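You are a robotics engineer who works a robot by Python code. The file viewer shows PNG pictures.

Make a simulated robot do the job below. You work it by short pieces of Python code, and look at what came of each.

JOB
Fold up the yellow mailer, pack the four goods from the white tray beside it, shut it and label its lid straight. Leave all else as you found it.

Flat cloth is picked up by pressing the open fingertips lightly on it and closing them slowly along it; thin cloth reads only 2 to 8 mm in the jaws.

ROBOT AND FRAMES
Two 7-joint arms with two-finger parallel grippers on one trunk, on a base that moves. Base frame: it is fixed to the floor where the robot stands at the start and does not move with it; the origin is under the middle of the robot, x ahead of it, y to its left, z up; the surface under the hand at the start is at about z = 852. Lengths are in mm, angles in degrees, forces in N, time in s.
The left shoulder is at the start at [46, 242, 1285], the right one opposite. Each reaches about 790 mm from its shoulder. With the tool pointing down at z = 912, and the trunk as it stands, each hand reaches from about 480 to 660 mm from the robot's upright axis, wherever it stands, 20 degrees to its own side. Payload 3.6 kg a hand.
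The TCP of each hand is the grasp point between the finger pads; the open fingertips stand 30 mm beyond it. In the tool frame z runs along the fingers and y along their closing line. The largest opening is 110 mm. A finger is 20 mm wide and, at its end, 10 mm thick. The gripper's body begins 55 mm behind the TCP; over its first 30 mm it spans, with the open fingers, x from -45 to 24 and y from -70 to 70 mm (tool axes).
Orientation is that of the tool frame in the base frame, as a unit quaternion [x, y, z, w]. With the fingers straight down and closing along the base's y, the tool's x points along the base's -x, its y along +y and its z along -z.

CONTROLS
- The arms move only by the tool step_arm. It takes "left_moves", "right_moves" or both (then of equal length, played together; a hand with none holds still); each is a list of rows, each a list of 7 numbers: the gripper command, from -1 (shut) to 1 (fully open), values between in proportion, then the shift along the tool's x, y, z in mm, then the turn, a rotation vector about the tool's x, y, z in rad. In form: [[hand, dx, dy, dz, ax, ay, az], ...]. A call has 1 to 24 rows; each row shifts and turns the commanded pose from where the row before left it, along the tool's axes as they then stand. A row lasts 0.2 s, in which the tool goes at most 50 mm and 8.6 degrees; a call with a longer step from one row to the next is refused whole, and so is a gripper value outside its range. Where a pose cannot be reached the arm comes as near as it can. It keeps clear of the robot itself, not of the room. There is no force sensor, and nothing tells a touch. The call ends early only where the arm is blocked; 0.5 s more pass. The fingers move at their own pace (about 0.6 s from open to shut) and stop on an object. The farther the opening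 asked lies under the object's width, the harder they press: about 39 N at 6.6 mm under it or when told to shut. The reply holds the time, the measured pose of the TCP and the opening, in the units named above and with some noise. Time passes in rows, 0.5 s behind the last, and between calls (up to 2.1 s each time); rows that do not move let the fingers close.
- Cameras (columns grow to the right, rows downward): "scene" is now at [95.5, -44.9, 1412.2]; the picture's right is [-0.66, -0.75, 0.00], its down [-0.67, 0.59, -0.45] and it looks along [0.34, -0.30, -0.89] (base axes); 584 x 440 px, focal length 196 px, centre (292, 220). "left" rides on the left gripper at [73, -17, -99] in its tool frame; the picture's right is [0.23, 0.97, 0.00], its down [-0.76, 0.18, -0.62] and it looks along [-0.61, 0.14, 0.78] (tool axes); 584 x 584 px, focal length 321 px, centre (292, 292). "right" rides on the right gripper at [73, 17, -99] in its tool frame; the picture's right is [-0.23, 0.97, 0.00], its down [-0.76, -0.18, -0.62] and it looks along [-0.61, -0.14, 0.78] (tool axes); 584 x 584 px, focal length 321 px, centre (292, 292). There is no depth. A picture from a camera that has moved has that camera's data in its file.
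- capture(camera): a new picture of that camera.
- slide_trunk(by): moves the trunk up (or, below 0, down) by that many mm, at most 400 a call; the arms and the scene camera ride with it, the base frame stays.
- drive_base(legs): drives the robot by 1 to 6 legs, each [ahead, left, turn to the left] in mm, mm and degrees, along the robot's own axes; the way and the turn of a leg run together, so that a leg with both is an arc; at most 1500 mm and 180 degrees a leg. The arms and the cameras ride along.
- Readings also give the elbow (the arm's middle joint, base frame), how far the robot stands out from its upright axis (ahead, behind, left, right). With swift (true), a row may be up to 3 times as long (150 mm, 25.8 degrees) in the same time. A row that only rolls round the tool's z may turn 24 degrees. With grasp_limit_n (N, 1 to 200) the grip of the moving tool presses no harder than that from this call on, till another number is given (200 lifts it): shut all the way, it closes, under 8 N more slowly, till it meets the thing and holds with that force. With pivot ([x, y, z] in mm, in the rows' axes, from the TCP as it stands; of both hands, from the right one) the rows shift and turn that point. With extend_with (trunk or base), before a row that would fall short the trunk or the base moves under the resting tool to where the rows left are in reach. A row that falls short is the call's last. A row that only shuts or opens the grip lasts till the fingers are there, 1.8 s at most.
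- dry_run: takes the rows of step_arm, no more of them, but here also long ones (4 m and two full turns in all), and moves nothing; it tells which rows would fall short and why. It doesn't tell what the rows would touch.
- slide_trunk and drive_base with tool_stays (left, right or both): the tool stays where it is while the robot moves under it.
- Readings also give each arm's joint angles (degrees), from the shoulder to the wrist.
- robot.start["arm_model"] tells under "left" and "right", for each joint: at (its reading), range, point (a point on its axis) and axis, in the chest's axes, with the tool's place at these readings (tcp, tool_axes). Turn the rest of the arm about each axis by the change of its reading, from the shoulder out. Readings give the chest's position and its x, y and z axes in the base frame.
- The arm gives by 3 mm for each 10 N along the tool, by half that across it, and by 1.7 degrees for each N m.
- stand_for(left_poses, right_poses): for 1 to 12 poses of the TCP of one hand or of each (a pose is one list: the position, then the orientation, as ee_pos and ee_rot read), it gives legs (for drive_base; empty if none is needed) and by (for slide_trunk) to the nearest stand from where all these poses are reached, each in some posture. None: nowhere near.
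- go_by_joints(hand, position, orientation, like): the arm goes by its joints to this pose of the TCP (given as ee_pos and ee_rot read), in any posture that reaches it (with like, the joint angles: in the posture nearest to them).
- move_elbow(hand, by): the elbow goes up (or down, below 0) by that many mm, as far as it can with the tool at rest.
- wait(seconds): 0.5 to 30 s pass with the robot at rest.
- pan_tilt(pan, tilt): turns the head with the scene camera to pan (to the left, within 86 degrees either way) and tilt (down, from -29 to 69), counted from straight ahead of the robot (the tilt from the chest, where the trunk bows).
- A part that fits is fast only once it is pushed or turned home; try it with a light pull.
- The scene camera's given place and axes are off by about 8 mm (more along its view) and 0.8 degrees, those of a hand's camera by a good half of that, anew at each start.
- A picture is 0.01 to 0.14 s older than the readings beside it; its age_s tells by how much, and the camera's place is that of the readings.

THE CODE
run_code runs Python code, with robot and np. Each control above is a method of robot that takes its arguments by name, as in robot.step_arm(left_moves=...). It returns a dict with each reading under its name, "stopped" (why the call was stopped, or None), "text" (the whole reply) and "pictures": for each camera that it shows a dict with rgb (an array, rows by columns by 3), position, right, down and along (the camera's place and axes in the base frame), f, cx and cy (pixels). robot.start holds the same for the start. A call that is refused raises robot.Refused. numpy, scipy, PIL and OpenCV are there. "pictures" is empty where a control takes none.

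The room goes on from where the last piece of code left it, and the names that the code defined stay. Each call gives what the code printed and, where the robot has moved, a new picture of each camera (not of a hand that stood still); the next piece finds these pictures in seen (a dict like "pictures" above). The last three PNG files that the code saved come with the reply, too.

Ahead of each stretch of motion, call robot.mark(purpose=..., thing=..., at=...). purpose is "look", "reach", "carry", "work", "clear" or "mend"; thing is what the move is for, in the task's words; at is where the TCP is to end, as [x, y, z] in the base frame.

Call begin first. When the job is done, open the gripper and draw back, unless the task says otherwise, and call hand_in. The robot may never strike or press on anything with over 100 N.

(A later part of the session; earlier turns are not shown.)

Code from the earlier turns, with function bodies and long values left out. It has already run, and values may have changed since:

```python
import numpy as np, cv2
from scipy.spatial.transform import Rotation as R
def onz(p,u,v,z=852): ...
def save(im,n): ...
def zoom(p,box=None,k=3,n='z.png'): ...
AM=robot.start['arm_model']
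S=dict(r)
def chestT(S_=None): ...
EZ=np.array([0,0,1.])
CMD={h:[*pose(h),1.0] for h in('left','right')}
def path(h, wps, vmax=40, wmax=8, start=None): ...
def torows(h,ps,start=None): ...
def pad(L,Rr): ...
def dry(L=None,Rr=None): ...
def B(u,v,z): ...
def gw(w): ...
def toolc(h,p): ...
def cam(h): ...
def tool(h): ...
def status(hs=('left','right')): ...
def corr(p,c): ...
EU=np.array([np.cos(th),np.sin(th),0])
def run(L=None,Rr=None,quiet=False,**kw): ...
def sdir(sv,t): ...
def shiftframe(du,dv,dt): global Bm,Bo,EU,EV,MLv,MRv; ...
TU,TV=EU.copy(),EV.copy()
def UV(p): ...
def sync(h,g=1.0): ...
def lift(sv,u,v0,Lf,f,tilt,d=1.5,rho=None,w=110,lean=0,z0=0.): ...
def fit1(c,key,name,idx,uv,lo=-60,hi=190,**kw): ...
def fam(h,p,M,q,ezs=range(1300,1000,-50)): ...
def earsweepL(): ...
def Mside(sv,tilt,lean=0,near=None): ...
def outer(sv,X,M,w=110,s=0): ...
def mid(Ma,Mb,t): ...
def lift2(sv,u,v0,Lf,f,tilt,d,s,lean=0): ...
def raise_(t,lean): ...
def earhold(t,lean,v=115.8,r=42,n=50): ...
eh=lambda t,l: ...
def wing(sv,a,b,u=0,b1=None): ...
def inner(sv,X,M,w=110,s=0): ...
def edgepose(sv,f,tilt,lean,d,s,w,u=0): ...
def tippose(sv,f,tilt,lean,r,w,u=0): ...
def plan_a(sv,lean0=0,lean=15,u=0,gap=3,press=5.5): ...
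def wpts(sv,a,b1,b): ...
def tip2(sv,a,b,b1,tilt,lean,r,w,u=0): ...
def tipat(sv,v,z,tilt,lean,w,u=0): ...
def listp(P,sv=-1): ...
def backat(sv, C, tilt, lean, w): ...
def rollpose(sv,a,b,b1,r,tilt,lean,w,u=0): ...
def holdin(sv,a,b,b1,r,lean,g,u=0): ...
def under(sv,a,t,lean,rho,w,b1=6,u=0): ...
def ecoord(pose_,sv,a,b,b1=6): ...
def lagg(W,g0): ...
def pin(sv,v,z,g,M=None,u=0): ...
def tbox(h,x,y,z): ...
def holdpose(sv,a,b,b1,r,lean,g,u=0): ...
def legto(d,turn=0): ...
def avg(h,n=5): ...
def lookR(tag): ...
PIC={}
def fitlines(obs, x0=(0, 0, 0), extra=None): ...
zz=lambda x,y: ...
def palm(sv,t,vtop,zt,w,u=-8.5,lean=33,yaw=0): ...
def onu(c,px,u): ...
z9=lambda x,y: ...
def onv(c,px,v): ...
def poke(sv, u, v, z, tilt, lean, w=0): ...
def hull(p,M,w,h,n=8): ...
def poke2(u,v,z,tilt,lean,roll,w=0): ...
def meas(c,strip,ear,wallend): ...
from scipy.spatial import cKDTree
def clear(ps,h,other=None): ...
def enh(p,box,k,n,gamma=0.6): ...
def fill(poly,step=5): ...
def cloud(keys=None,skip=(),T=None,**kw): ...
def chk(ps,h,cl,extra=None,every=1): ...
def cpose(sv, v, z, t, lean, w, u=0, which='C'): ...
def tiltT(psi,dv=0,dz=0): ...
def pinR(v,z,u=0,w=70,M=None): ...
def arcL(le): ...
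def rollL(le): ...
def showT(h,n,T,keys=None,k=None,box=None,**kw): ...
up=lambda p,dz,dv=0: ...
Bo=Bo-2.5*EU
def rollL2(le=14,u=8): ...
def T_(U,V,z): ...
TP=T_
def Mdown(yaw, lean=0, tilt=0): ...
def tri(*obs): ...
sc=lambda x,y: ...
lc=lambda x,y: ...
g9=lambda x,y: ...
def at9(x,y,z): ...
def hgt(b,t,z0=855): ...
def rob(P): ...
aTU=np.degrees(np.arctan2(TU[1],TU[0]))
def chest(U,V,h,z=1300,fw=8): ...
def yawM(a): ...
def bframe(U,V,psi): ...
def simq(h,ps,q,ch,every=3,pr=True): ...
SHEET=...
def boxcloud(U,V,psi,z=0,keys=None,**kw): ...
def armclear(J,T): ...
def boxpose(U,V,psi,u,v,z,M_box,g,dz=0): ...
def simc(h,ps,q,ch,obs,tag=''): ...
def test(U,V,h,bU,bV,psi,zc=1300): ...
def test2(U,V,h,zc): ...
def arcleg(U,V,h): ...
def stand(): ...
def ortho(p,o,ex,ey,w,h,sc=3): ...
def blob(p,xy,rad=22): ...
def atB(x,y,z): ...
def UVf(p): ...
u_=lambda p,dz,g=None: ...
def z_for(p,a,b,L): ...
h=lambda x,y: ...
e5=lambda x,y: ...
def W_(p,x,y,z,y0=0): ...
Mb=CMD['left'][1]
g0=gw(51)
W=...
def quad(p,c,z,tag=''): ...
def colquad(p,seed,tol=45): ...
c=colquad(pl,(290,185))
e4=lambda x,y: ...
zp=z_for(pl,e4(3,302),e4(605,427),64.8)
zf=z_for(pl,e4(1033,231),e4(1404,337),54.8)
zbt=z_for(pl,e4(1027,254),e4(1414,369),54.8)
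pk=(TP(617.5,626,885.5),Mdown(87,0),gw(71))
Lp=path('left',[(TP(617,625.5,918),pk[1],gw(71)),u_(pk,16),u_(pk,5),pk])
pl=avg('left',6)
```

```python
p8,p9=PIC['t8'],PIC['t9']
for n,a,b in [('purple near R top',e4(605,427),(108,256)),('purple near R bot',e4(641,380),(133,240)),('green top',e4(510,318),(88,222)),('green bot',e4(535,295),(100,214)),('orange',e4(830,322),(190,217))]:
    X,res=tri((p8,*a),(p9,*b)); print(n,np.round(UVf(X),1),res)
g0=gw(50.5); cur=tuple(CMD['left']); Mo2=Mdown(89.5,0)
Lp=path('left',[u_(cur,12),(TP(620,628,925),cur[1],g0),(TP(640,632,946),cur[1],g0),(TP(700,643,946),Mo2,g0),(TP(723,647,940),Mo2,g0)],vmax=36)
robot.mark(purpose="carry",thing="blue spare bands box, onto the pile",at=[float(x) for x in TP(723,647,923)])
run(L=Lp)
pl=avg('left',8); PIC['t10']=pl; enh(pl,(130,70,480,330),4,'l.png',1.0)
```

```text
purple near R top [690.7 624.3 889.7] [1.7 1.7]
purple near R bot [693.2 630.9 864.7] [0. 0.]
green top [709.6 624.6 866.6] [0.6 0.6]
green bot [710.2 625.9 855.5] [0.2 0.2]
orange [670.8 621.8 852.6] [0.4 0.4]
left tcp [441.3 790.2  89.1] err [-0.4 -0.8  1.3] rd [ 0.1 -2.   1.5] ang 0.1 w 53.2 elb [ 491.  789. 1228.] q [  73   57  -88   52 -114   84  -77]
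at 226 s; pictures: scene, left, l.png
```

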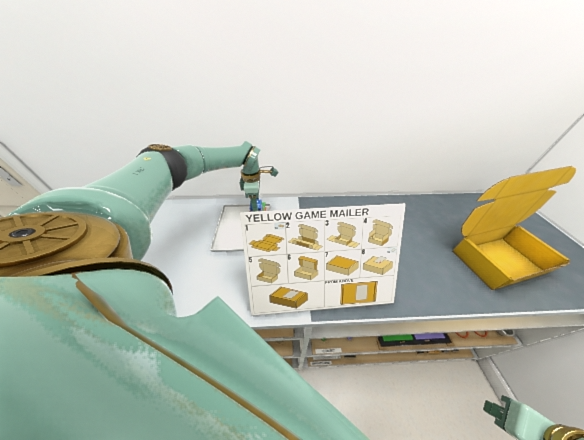

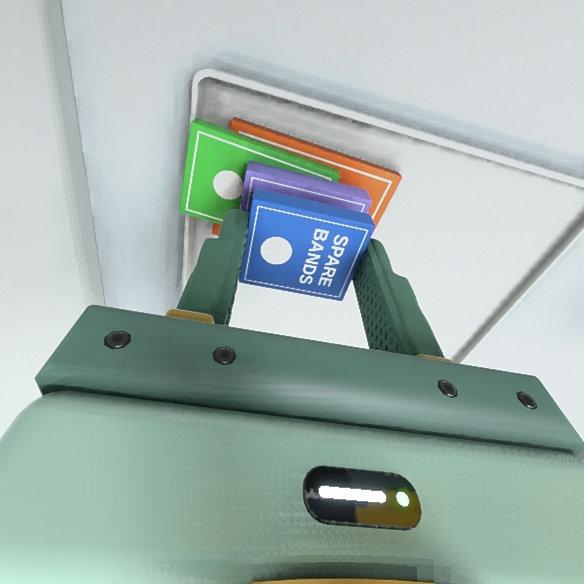

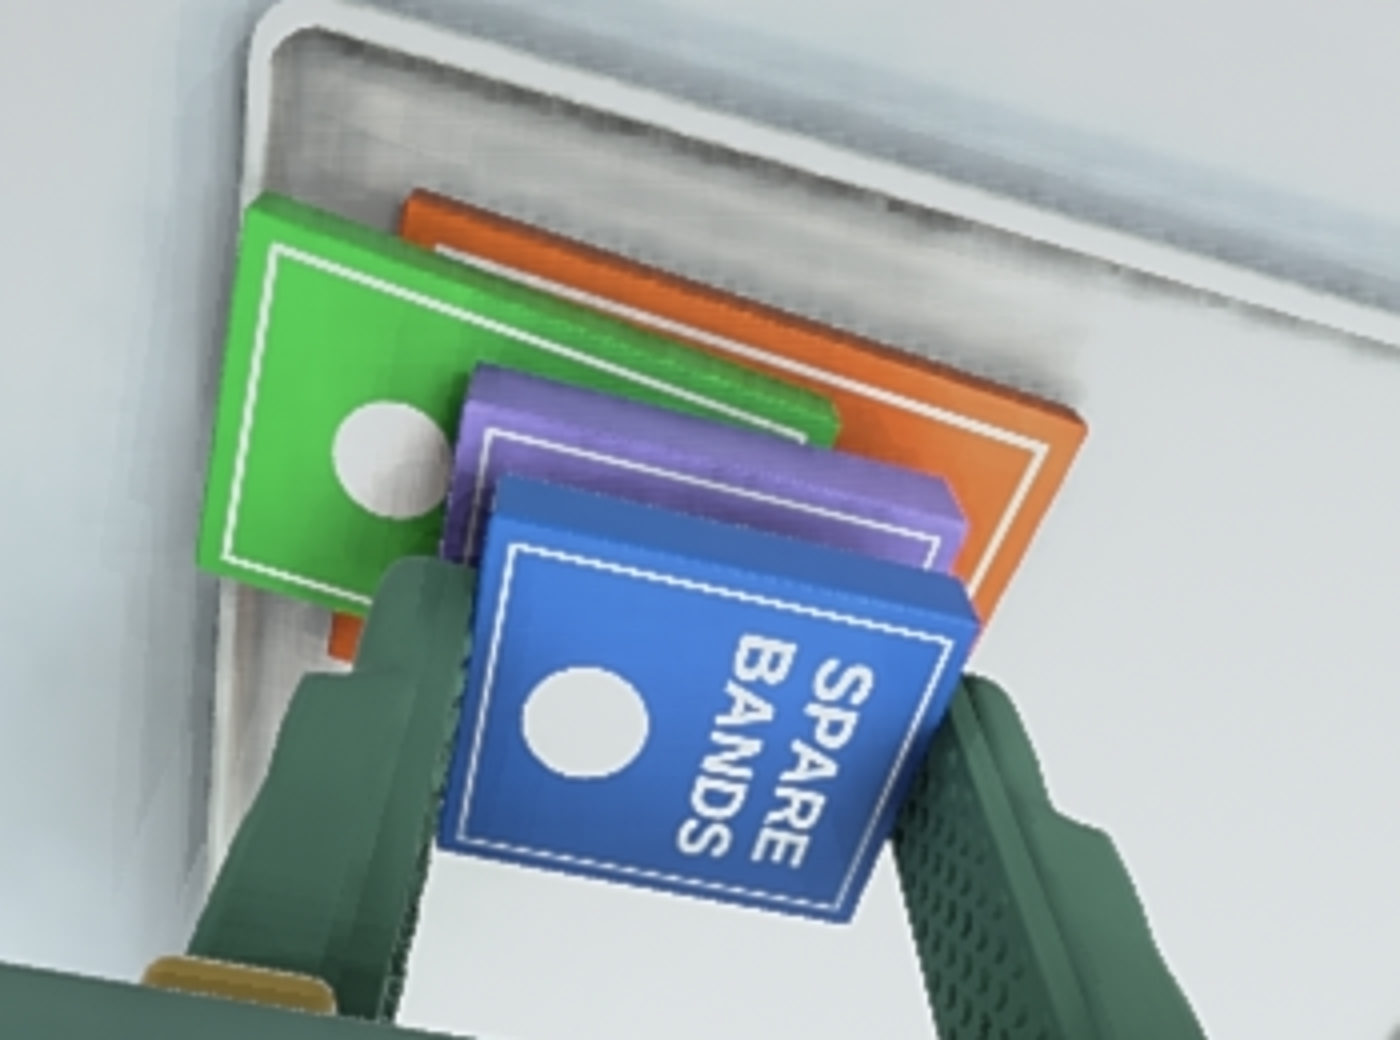

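```python
e4=lambda x,y:(130+x/4,70+y/4); p10=PIC['t10']
zp=z_for(p10,e4(463,403),e4(967,522),64.8); zo=z_for(p10,e4(405,204),e4(1087,428),99.3); zg=z_for(p10,e4(247,208),e4(838,424),79.5); print(zp,zo,zg)
X,res=tri((p10,*e4(463,403)),(p8,3/4,100+302/4)); print('purple far',np.round(UVf(X),1),res)
X2,res=tri((p10,*e4(967,522)),(p8,605/4,100+427/4)); print('purple near',np.round(UVf(X2),1),res)
X3,res=tri((p10,*e4(1087,428)),(p8,830/4,100+322/4)); print('orange near',np.round(UVf(X3),1),res)
quad(p10,[e4(405,204),e4(1087,428),e4(330,657)],zo,'orange');
```

```text
890.1000000000125 861.300000000006 872.1000000000084
purple far [755.7 625.9 888.9] [0.3 0.3]
purple near [690.2 627.  887.9] [0.4 0.4]
orange near [669.  619.4 860.3] [0.6 0.6]
orange [736.9 637.6 861.3] [[768.2, 612.2], [669.2, 619.7], [773.3, 681.0]] [ 99.3 120.8  69.1] [175.6  30.5 -94.2]
at 226 s; pictures: none, as the robot has not moved
```

```python
put=(TP(726,648.5,921.5),Mo2,gw(50.5))
run(L=[u_(put,8),u_(put,2),put,u_(put,0,gw(66))])
pl=cam('left'); zoom(pl,(130,70,480,330),3,'l.png')
pk=(TP(727.3,650.8,884.5),Mdown(-4.3,0),gw(78.5))
top=(TP(727.3,650.8,948),Mo2,gw(78.5))
Lp=[u_(put,12,gw(70)),top]+[(top[0],Mdown(89.5-93.8*k/4,0),top[2]) for k in (1,2,3,4)]+[u_(pk,40),u_(pk,20)]
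simc('left',Lp,np.array(S['left_joint angles']),chestT(),{'sheet':SHEET}); dry(L=Lp)
```

```text
left tcp [445.  789.8  70. ] err [ 0.1 -2.1  0.7] rd [ 2.1 -2.4  0.7] ang 0.1 w 66.1 elb [ 488.  776. 1215.] q [  71   54  -88   47 -112   82  -79]
 8 e 1.2 q [  72   51 -113   44 -113   70 -172] [ 79  57 -88  51 -90  85 -79] elb [ 494  760 1230] {'sheet': [98, 167]}
dry 8 every row is in reach
at 227 s; pictures: scene, left, l.png
```

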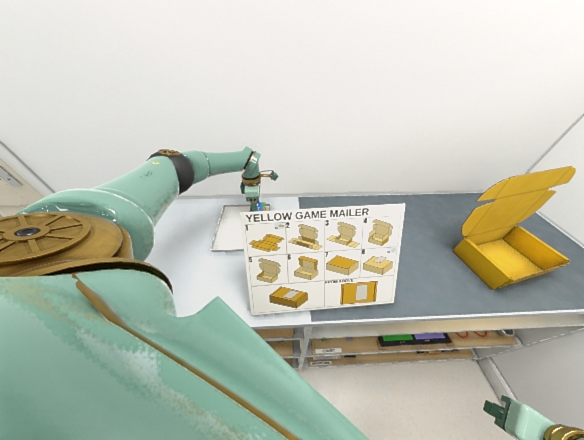

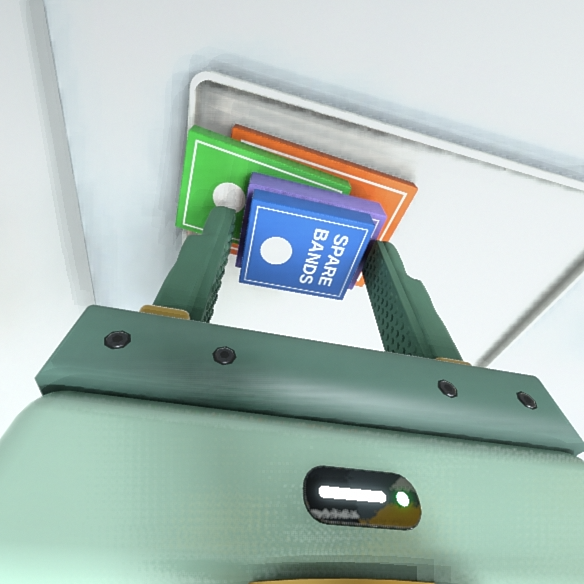

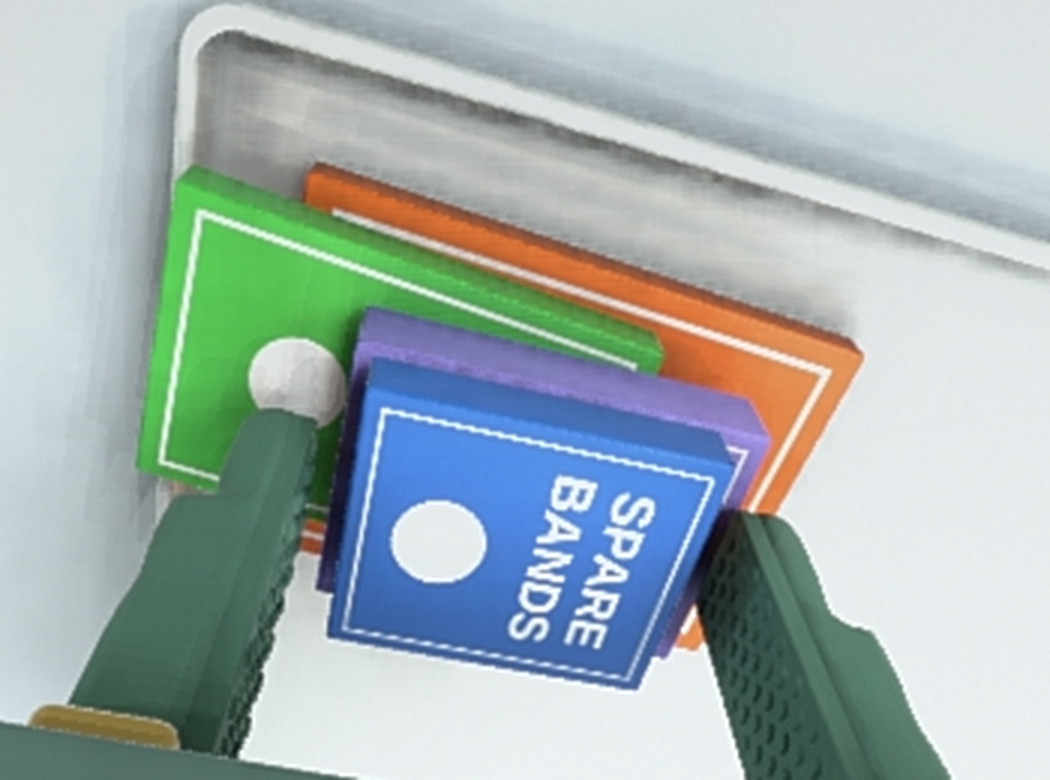

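```python
pl=avg('left',8); enh(pl,(0,0,200,320),4,'l.png',2.0)
for xy in [(50,10),(75,150),(97,290),(30,10),(58,150),(85,295)]: print(xy,np.round(UVf(onz(pl,*xy,850)),0))
H=hull(TP(727.3,650.8,884.5),Mdown(175.7,0),78,'left'); print(np.round(np.array([UVf(x) for x in H]).max(0)))
```

```text
(50, 10) [849. 585. 850.]
(75, 150) [849. 642. 850.]
(97, 290) [853. 739. 850.]
(30, 10) [857. 587. 850.]
(58, 150) [858. 644. 850.]
(85, 295) [862. 746. 850.]
[ 823.  709. 1128.]
at 227 s; pictures: l.png
```

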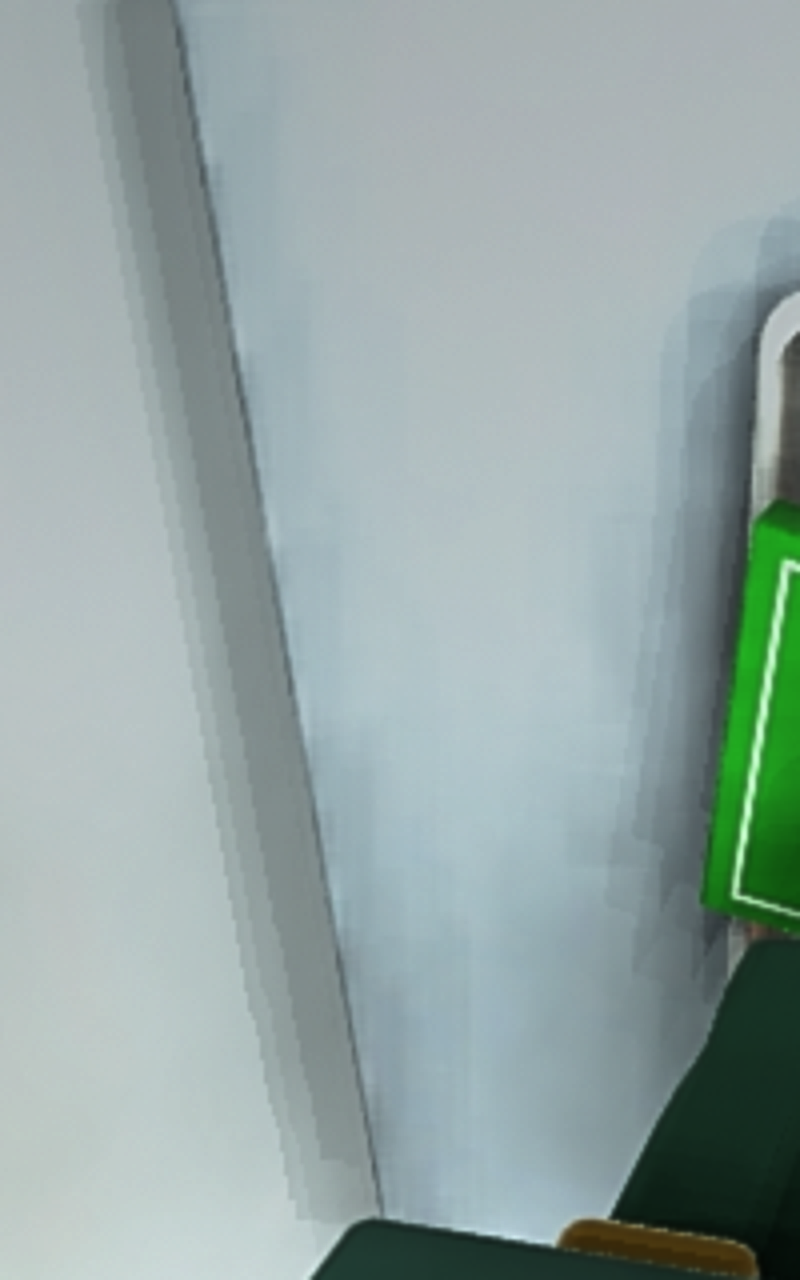

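```python
pk=(TP(727.3,650.8,884.5),Mdown(175.7,0),gw(78.5))
top=(TP(725,650.8,948),Mo2,gw(78.5))
Lp=[u_(put,12,gw(70)),top]+[(top[0],Mdown(89.5+86.2*k/4,0),top[2]) for k in (1,2,3,4)]+[u_(pk,46),u_(pk,26),u_(pk,16)]
simc('left',Lp,np.array(S['left_joint angles']),chestT(),{'sheet':SHEET})
robot.mark(purpose="reach",thing="orange booklet with the other three goods on it",at=[float(x) for x in pk[0]])
run(L=Lp)
pl=avg('left',8); PIC['t11']=pl; enh(pl,(130,30,480,330),4,'l.png',1.0)
print(np.round(UVf(tool('left')[0]),1))
```

```text
9 e 0.0 q [  66   51  -89   42 -118   81  -79] [  74   57  -81   53 -113   87    7] elb [ 485  768 1196] {'sheet': [85, 181]}
left tcp [447.8 793.2  47.9] err [ 1.2 -0.8 -0.4] rd [ 1.2 -1.6  1.3] ang 0.4 w 78.3 elb [ 484.  767. 1196.] q [  66   51  -80   42 -116   82    4]
[728.6 650.3 900.1]
at 230 s; pictures: scene, left, l.png
```

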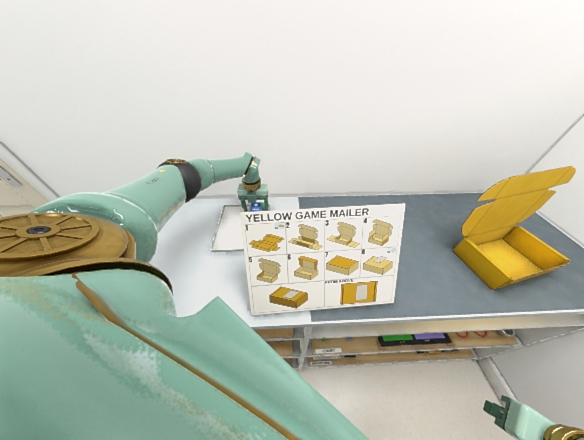

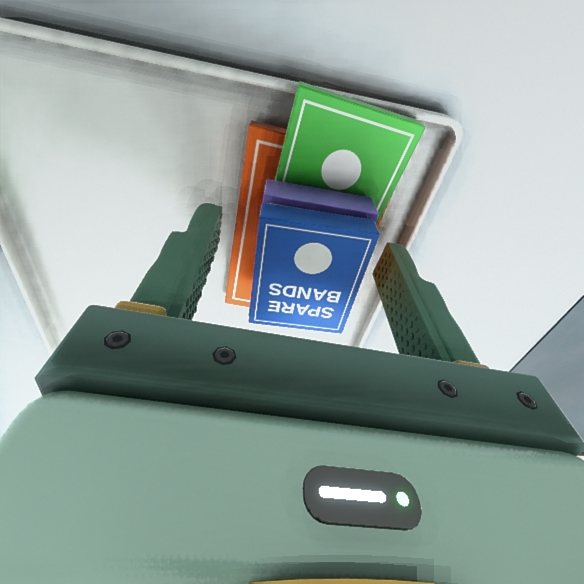

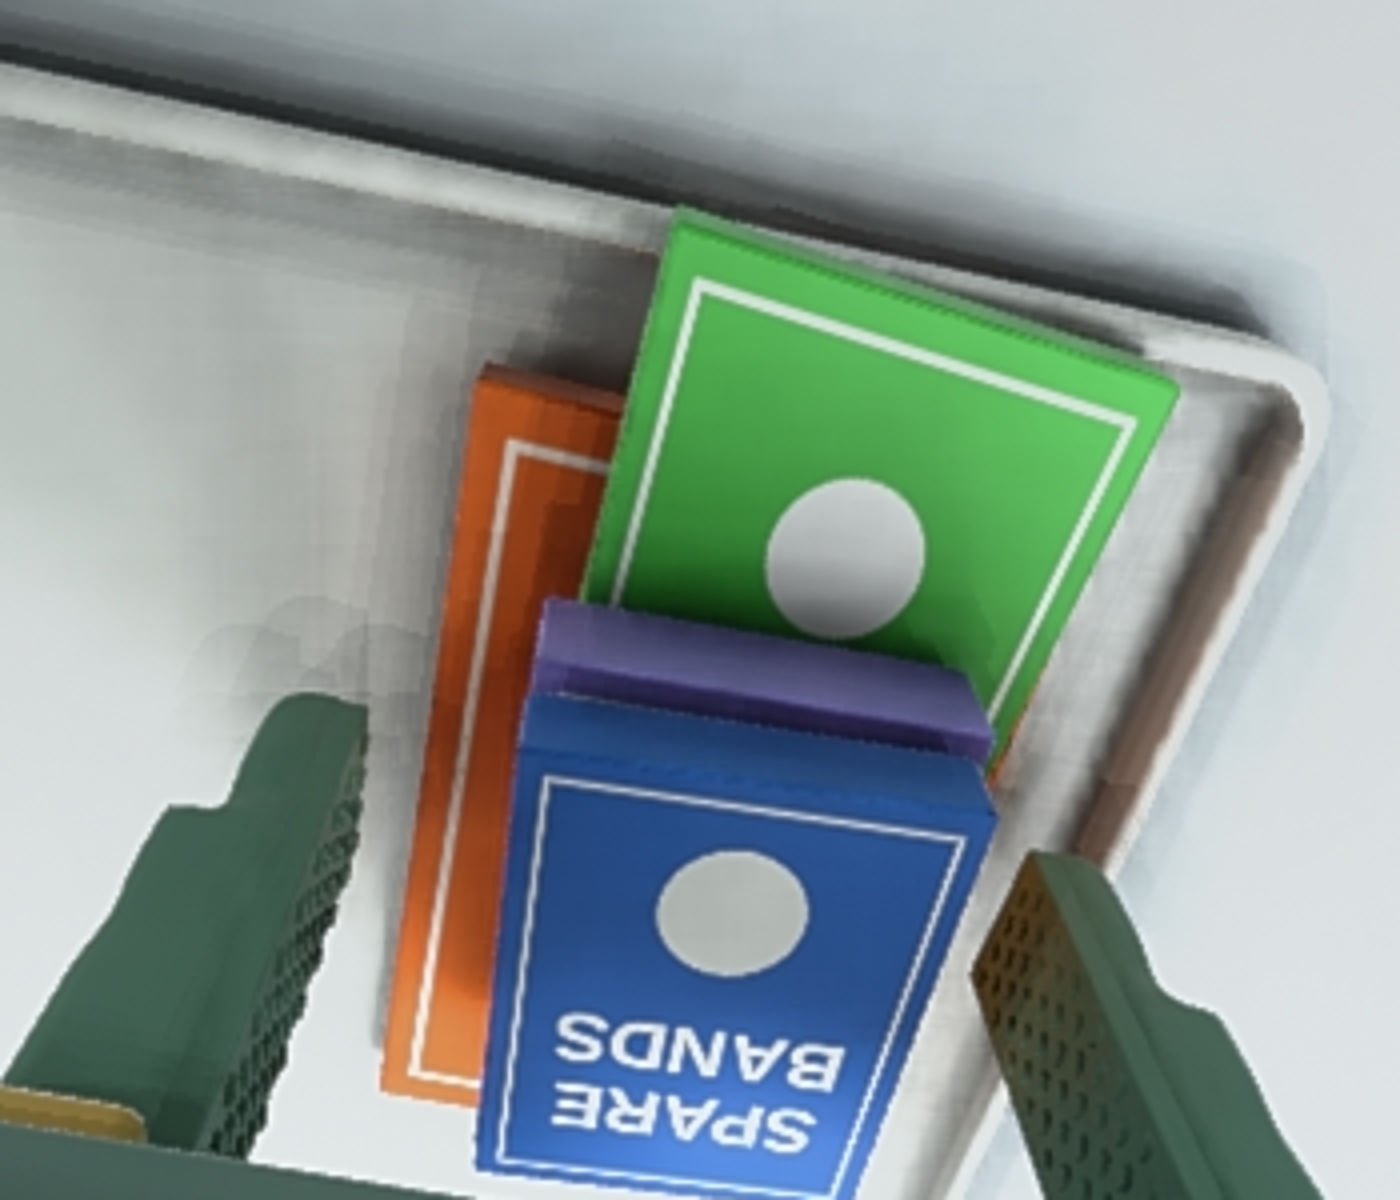

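```python
e4=lambda x,y:(130+x/4,30+y/4); p11=PIC['t11']
p_,M_=tool('left')
zo=z_for(p11,e4(478,380),e4(381,1088),99.3); print('orange top',zo)
for n,xy,z in [('o far L',e4(478,380),860.5),('o near L',e4(381,1088),860.5),('o right edge',e4(1040,685),860.5),('o right edge',e4(1002,778),860.5),('rim in top',e4(1215,650),866),('rim in top',e4(1110,850),866),('rim in bot',e4(1150,655),853),('rim in bot',e4(1080,840),853),('green R',e4(1180,390),875),('green R',e4(992,770),872)]:
    P=onz(p11,*xy,z); print(n,np.round(UVf(P),1),np.round(M_.T@(P-p_),1))
```

```text
orange top 859.0000000000055
o far L [774.  679.9 860.5] [ 43.  -33.2  39.4]
o near L [676.  688.  860.5] [-55.3 -33.4  39.8]
o right edge [751.1 612.  860.5] [25.7 36.4 39.4]
o right edge [738.8 612.6 860.5] [13.3 36.8 39.5]
rim in top [760.  596.1 866. ] [35.8 51.5 33.9]
rim in top [733.8 598.2 866. ] [ 9.5 51.5 34. ]
rim in bot [754.  597.1 853. ] [29.8 51.  46.9]
rim in bot [728.  596.4 853. ] [ 3.9 53.8 47. ]
green R [785.9 614.3 875. ] [60.1 31.3 24.8]
green R [744.9 618.3 872. ] [18.9 30.5 28. ]
at 230 s; pictures: none, as the robot has not moved
```

```python
cur=tuple(CMD['left']); yv=cur[1][:,1]
b=(cur[0]+1.0*yv-15.8*EZ,cur[1],cur[2])
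run(L=[u_(b,11),u_(b,4),b,u_(b,0,gw(64.5))])
w_=S['left_grip_width']; print(w_, np.round(UVf(tool('left')[0]),1))
pl=cam('left'); enh(pl,(130,30,480,330),3,'l.png',1.0)
if 66<w_<72:
    cur=tuple(CMD['left'])
    robot.mark(purpose="carry",thing="the four goods, piled on the booklet, to the mailer",at=[float(x) for x in B(0,0,34)])
    run(L=[u_(cur,2),u_(cur,5),u_(cur,10),u_(cur,18),u_(cur,28),u_(cur,36),u_(cur,40)])
```

```text
left tcp [446.2 791.4  31.3] err [-0.1 -1.5 -1.2] rd [-0.1 -2.6  1. ] ang 0.4 w 69.3 elb [ 482.  754. 1186.] q [  64   48  -80   37 -114   80    2]
69.3 [727.4 648.3 883.5]
left tcp [446.3 792.1  71.3] err [ 0.  -0.8 -1.2] rd [ 0.2 -1.7 -0.7] ang 0.4 w 69.3 elb [ 491.  778. 1208.] q [  68   54  -81   47 -117   85    5]
at 233 s; pictures: scene, left, l.png
```

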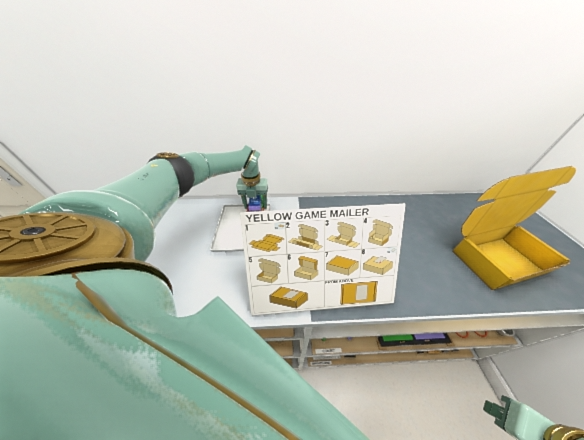

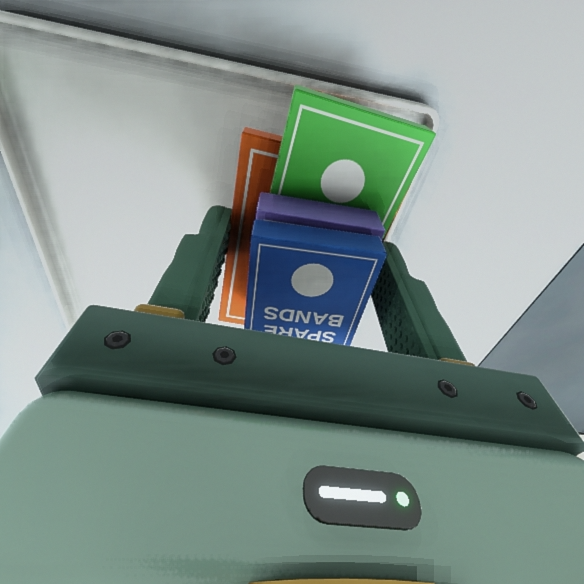

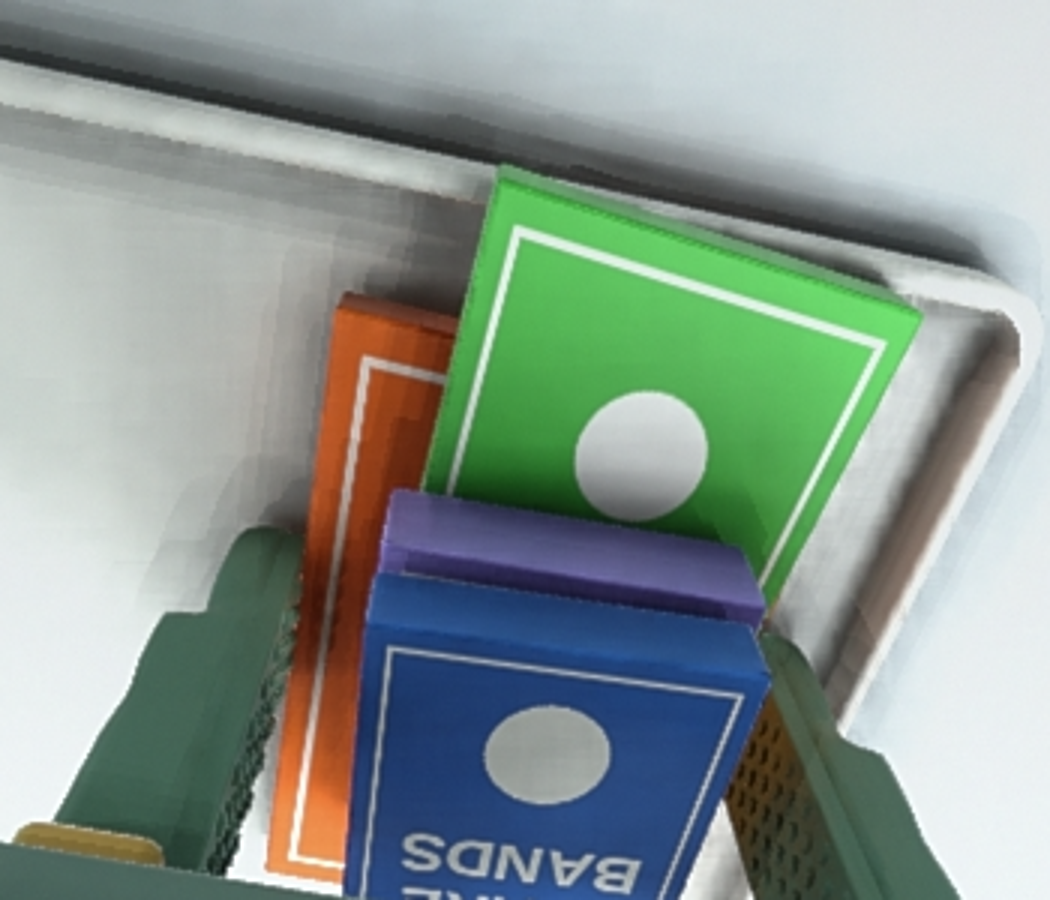

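```python
from scipy.interpolate import CubicSpline
def smooth(start,wps,n,g=None):
    # spline through the positions, slerp of the turns, eased at both ends
    P=np.array([start[0]]+[w[0] for w in wps]); Ms=[start[1]]+[w[1] for w in wps]; G=[start[2]]+[w[2] for w in wps]
    seg=[max(np.linalg.norm(P[i+1]-P[i]),5*np.degrees(R.from_matrix(Ms[i].T@Ms[i+1]).magnitude())*0.6,1) for i in range(len(P)-1)]
    s=np.r_[0,np.cumsum(seg)]; cs=CubicSpline(s,P,bc_type='natural')
    from scipy.spatial.transform import Slerp
    sl=Slerp(s,R.from_matrix(Ms)); t=np.arange(1,n+1)/n
    r=0.3; v=np.minimum(1,np.minimum(np.linspace(0,1,400),1-np.linspace(0,1,400))/r); c=np.cumsum(v); c/=c[-1]
    x=np.clip(np.interp(t,np.linspace(0,1,400),c)*s[-1],0,s[-1])
    out=[(cs(a),sl(a).as_matrix(),float(np.interp(a,s,G))) for a in x]
    pp=[start]+out
    print('max step',round(max(np.linalg.norm(a[0]-b[0]) for a,b in zip(pp,pp[1:]))),'deg',round(max(np.degrees(R.from_matrix(a[1].T@b[1]).magnitude()) for a,b in zip(pp,pp[1:])),1))
    return out
cur=tuple(CMD['left']); g0=cur[2]
Lp=smooth(cur,[(TP(705,650,1040),Mdown(182,0),g0),(TP(640,610,1170),Mdown(198,0),g0),(TP(480,470,1205),Mdown(222,0),g0),(TP(335,340,1195),Mdown(242,0),g0)],24)
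q=simc('left',Lp,np.array(S['left_joint angles']),chestT(),{'sheet':SHEET}); dry(L=Lp)
Ts=cKDTree(SHEET); print([round(Ts.query(p[0]-32*EZ)[0]) for p in Lp])
```

```text
max step 43 deg 4.5
 24 e 0.2 q [  69   18  -83   48 -146   85    6] [  99   70  -69  108 -117  143  130] elb [ 463  579 1285] {'sheet': [102, 58]}
dry 24 every row is in reach
[225, 226, 227, 230, 236, 246, 242, 221, 199, 178, 156, 133, 109, 85, 66, 58, 67, 84, 101, 116, 128, 137, 142, 143]
at 233 s; pictures: scene
```

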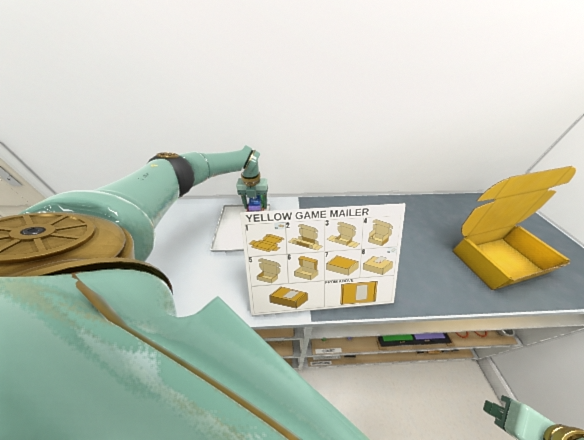

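```python
import inspect
status(); stand()
print({k:v for k,v in S.items() if k not in('text','pictures','arm_model')})
c=avg('scene',5); zoom(c,None,2,'a.png'); c=avg('left',3); zoom(c,None,1.5,'b.png')
for q in Lp[::3]+[Lp[-1]]: print(UVf(q[0]).round(), round(q[2],2))
```

```text
left tcp [446.3 792.1  71.3] err [ 0.  -0.8 -1.2] rd [ 0.2 -1.7 -0.7] ang 0.4 w 69.3 elb [ 491.  778. 1208.] q [  68   54  -81   47 -117   85    5]
right tcp [-297.6  423.    93.6] err [-0.7 -2.3 -0.3] rd [-0.9 -1.3  0.9] ang 0.1 w 38.1 elb [-202.   69. 1266.] q [  91   64 -128  134 -164   72   69]
stand [ -3. 582.] -42.3 chest z 1295.5
{'stopped': None, 'clock': 233.5, 'left_ee_pos': [856.0, 465.9, 924.0], 'left_ee_rot': [0.988, -0.155, -0.002, -0.001], 'left_grip_width': 69.3, 'left_joint angles': [68.5, 54.0, -81.4, 46.9, -117.0, 84.6, 5.4], 'left_elbow': [654.5, 645.7, 1208.1], 'right_ee_pos': [96.1, 131.9, 947.0], 'right_ee_rot': [0.872, -0.458, 0.154, 0.081], 'right_grip_width': 38.1, 'right_joint angles': [90.7, 64.0, -127.5, 133.8, -163.8, 71.6, 68.8], 'right_elbow': [-181.0, 113.3, 1265.5], 'trunk travel left (down, up)': [-410.0, 353.0], 'robot x, y, heading': [129.7, 567.8, -55.4], 'stands out': [570.0, 304.0, 627.0, 583.0], 'chest position': [140.2, 548.1, 1295.5], 'chest axes': [[0.5655, -0.8219, -0.068], [0.8238, 0.5668, -0.0002], [0.0387, -0.0559, 0.9977]], 'head pan, tilt': [37.9, 45.0], 'taken': '', "left joints allow a turn about the tool's z of": [180.0, -170.0], "right joints allow a turn about the tool's z of": [120.0, -250.0], 'stopped in row 8 (right hand)': 'the arm was blocked; the commanded pose is now the measured one', 'right hand out of reach, approached as far as the arm can': 'row 3 (row 3: joint 5 at its end (1 is at the shoulder); short by 1.0 mm and 6.0 degrees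)'}
[727. 650. 928.] 0.17
[720. 652. 969.] 0.17
[ 699.  648. 1061.] 0.17
[ 645.  614. 1165.] 0.17
[ 561.  543. 1205.] 0.17
[ 466.  457. 1204.] 0.17
[ 385.  385. 1199.] 0.17
[ 343.  347. 1196.] 0.17
[ 335.  340. 1195.] 0.17
at 233 s; pictures: a.png, b.png
```

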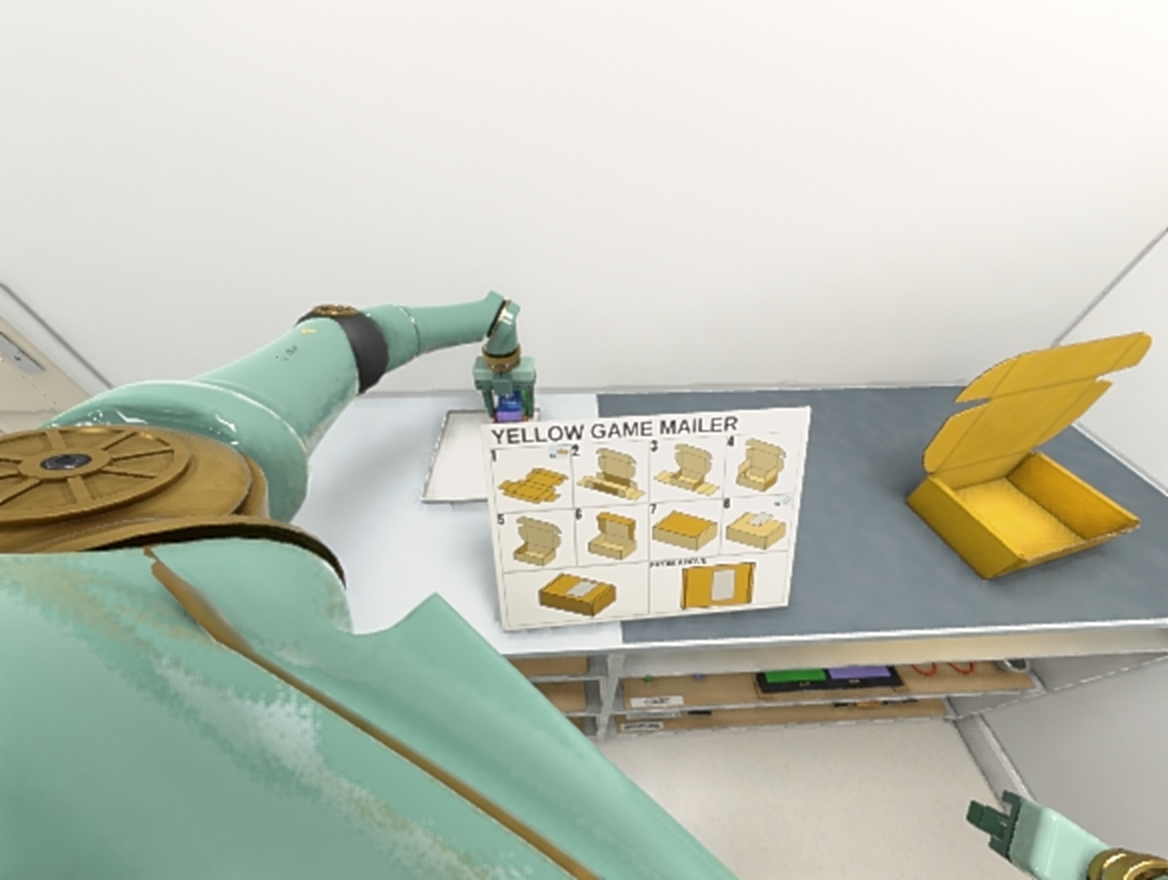

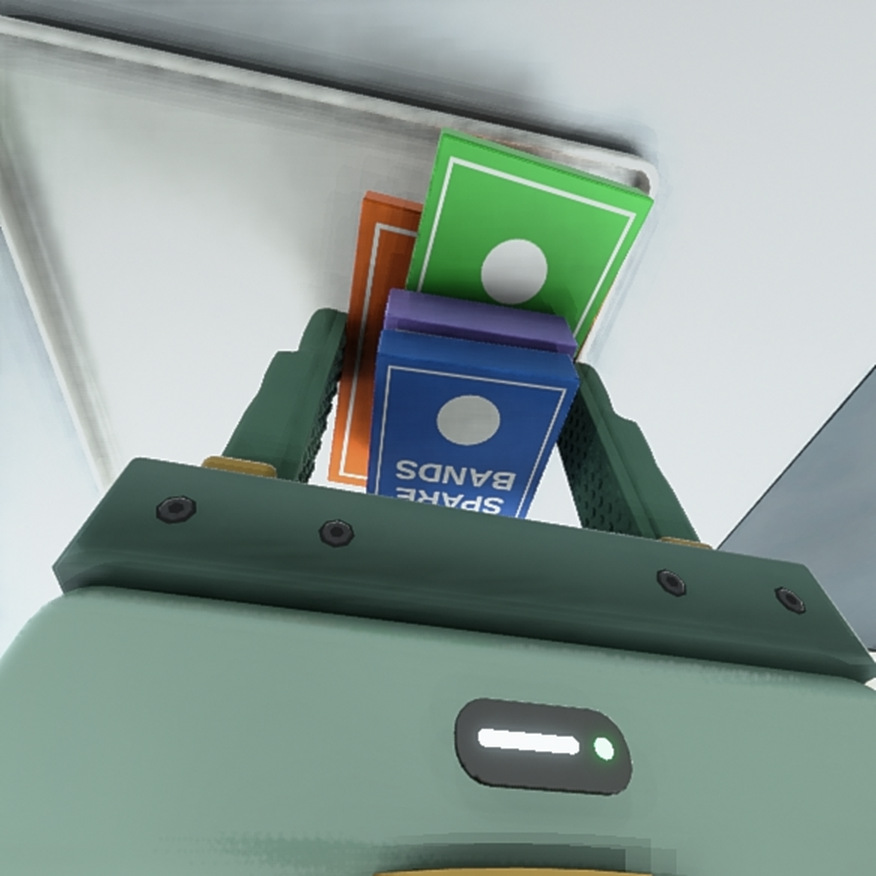

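```python
robot.mark(purpose="carry",thing="the four goods",at=[float(x) for x in Lp[-1][0]])
run(Lp,None)
stand()
```

```text
left tcp [  4.5 557.2 343.4] err [ 0.6 -3.3  0.6] rd [-0.6 -2.4  0. ] ang 0.3 w 69.3 elb [ 465.  583. 1302.] q [  94   19  -74  101 -137  135  136]
stand [ -3. 582.] -42.3 chest z 1295.4
at 239 s; pictures: scene, left
```

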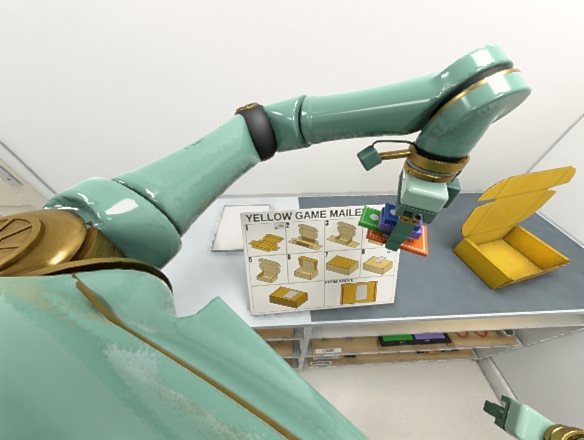

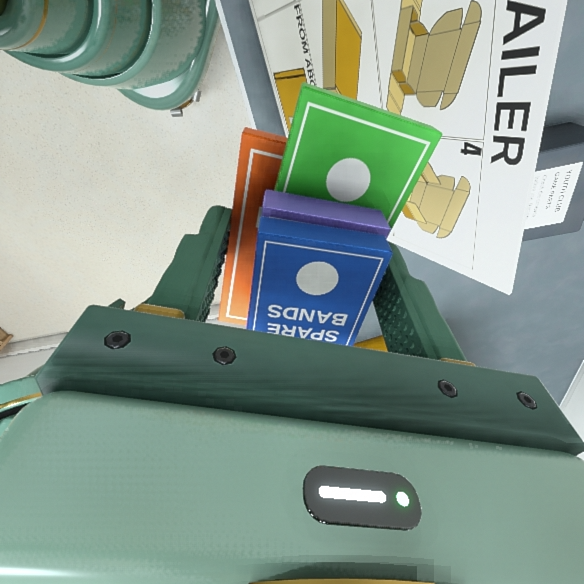

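```python
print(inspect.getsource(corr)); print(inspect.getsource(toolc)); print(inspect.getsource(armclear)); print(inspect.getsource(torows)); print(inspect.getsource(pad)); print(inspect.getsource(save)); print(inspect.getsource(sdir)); print(aTU, TU, TV)
print(UVf(Bo), np.degrees(np.arctan2(EU[1],EU[0]))-aTU)
c0,C0=chestT(); print(c0,C0)
for h_ in ('left','right'):
    print(h_, np.array(AM[h_]['point']).round(), AM[h_]['range'])
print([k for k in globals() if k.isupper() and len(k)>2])
```

```text
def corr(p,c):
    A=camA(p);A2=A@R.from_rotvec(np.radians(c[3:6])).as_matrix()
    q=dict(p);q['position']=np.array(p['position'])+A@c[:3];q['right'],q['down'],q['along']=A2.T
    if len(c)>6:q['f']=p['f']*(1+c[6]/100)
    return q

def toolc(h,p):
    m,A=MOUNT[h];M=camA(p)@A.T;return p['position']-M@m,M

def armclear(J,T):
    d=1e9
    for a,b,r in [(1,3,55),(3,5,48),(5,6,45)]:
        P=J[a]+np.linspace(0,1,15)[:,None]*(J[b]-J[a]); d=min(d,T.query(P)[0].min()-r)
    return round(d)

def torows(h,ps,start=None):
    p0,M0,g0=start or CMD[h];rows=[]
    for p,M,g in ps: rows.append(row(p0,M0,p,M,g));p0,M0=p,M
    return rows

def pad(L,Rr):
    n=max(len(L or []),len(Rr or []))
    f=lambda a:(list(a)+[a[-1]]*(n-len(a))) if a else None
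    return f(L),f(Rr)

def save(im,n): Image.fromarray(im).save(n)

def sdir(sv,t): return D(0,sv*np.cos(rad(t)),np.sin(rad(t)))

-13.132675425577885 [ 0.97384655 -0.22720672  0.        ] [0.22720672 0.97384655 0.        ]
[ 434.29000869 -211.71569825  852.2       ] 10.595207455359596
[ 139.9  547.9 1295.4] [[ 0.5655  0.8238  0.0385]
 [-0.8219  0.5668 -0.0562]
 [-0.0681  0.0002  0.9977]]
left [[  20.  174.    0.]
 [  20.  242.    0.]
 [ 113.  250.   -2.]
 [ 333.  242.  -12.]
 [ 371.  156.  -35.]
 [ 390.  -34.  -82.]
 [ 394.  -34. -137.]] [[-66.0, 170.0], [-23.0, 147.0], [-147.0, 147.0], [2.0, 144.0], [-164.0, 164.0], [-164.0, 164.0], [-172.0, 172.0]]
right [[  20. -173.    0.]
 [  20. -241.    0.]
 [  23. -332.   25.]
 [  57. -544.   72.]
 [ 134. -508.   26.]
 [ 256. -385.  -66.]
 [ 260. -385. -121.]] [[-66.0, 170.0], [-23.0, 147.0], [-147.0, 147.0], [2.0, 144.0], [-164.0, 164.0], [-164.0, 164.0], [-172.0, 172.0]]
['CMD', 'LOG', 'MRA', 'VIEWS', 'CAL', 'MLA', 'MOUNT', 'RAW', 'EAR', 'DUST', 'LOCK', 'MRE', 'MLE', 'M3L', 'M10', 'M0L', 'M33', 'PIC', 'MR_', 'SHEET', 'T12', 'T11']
at 239 s; pictures: none, as the robot has not moved
```

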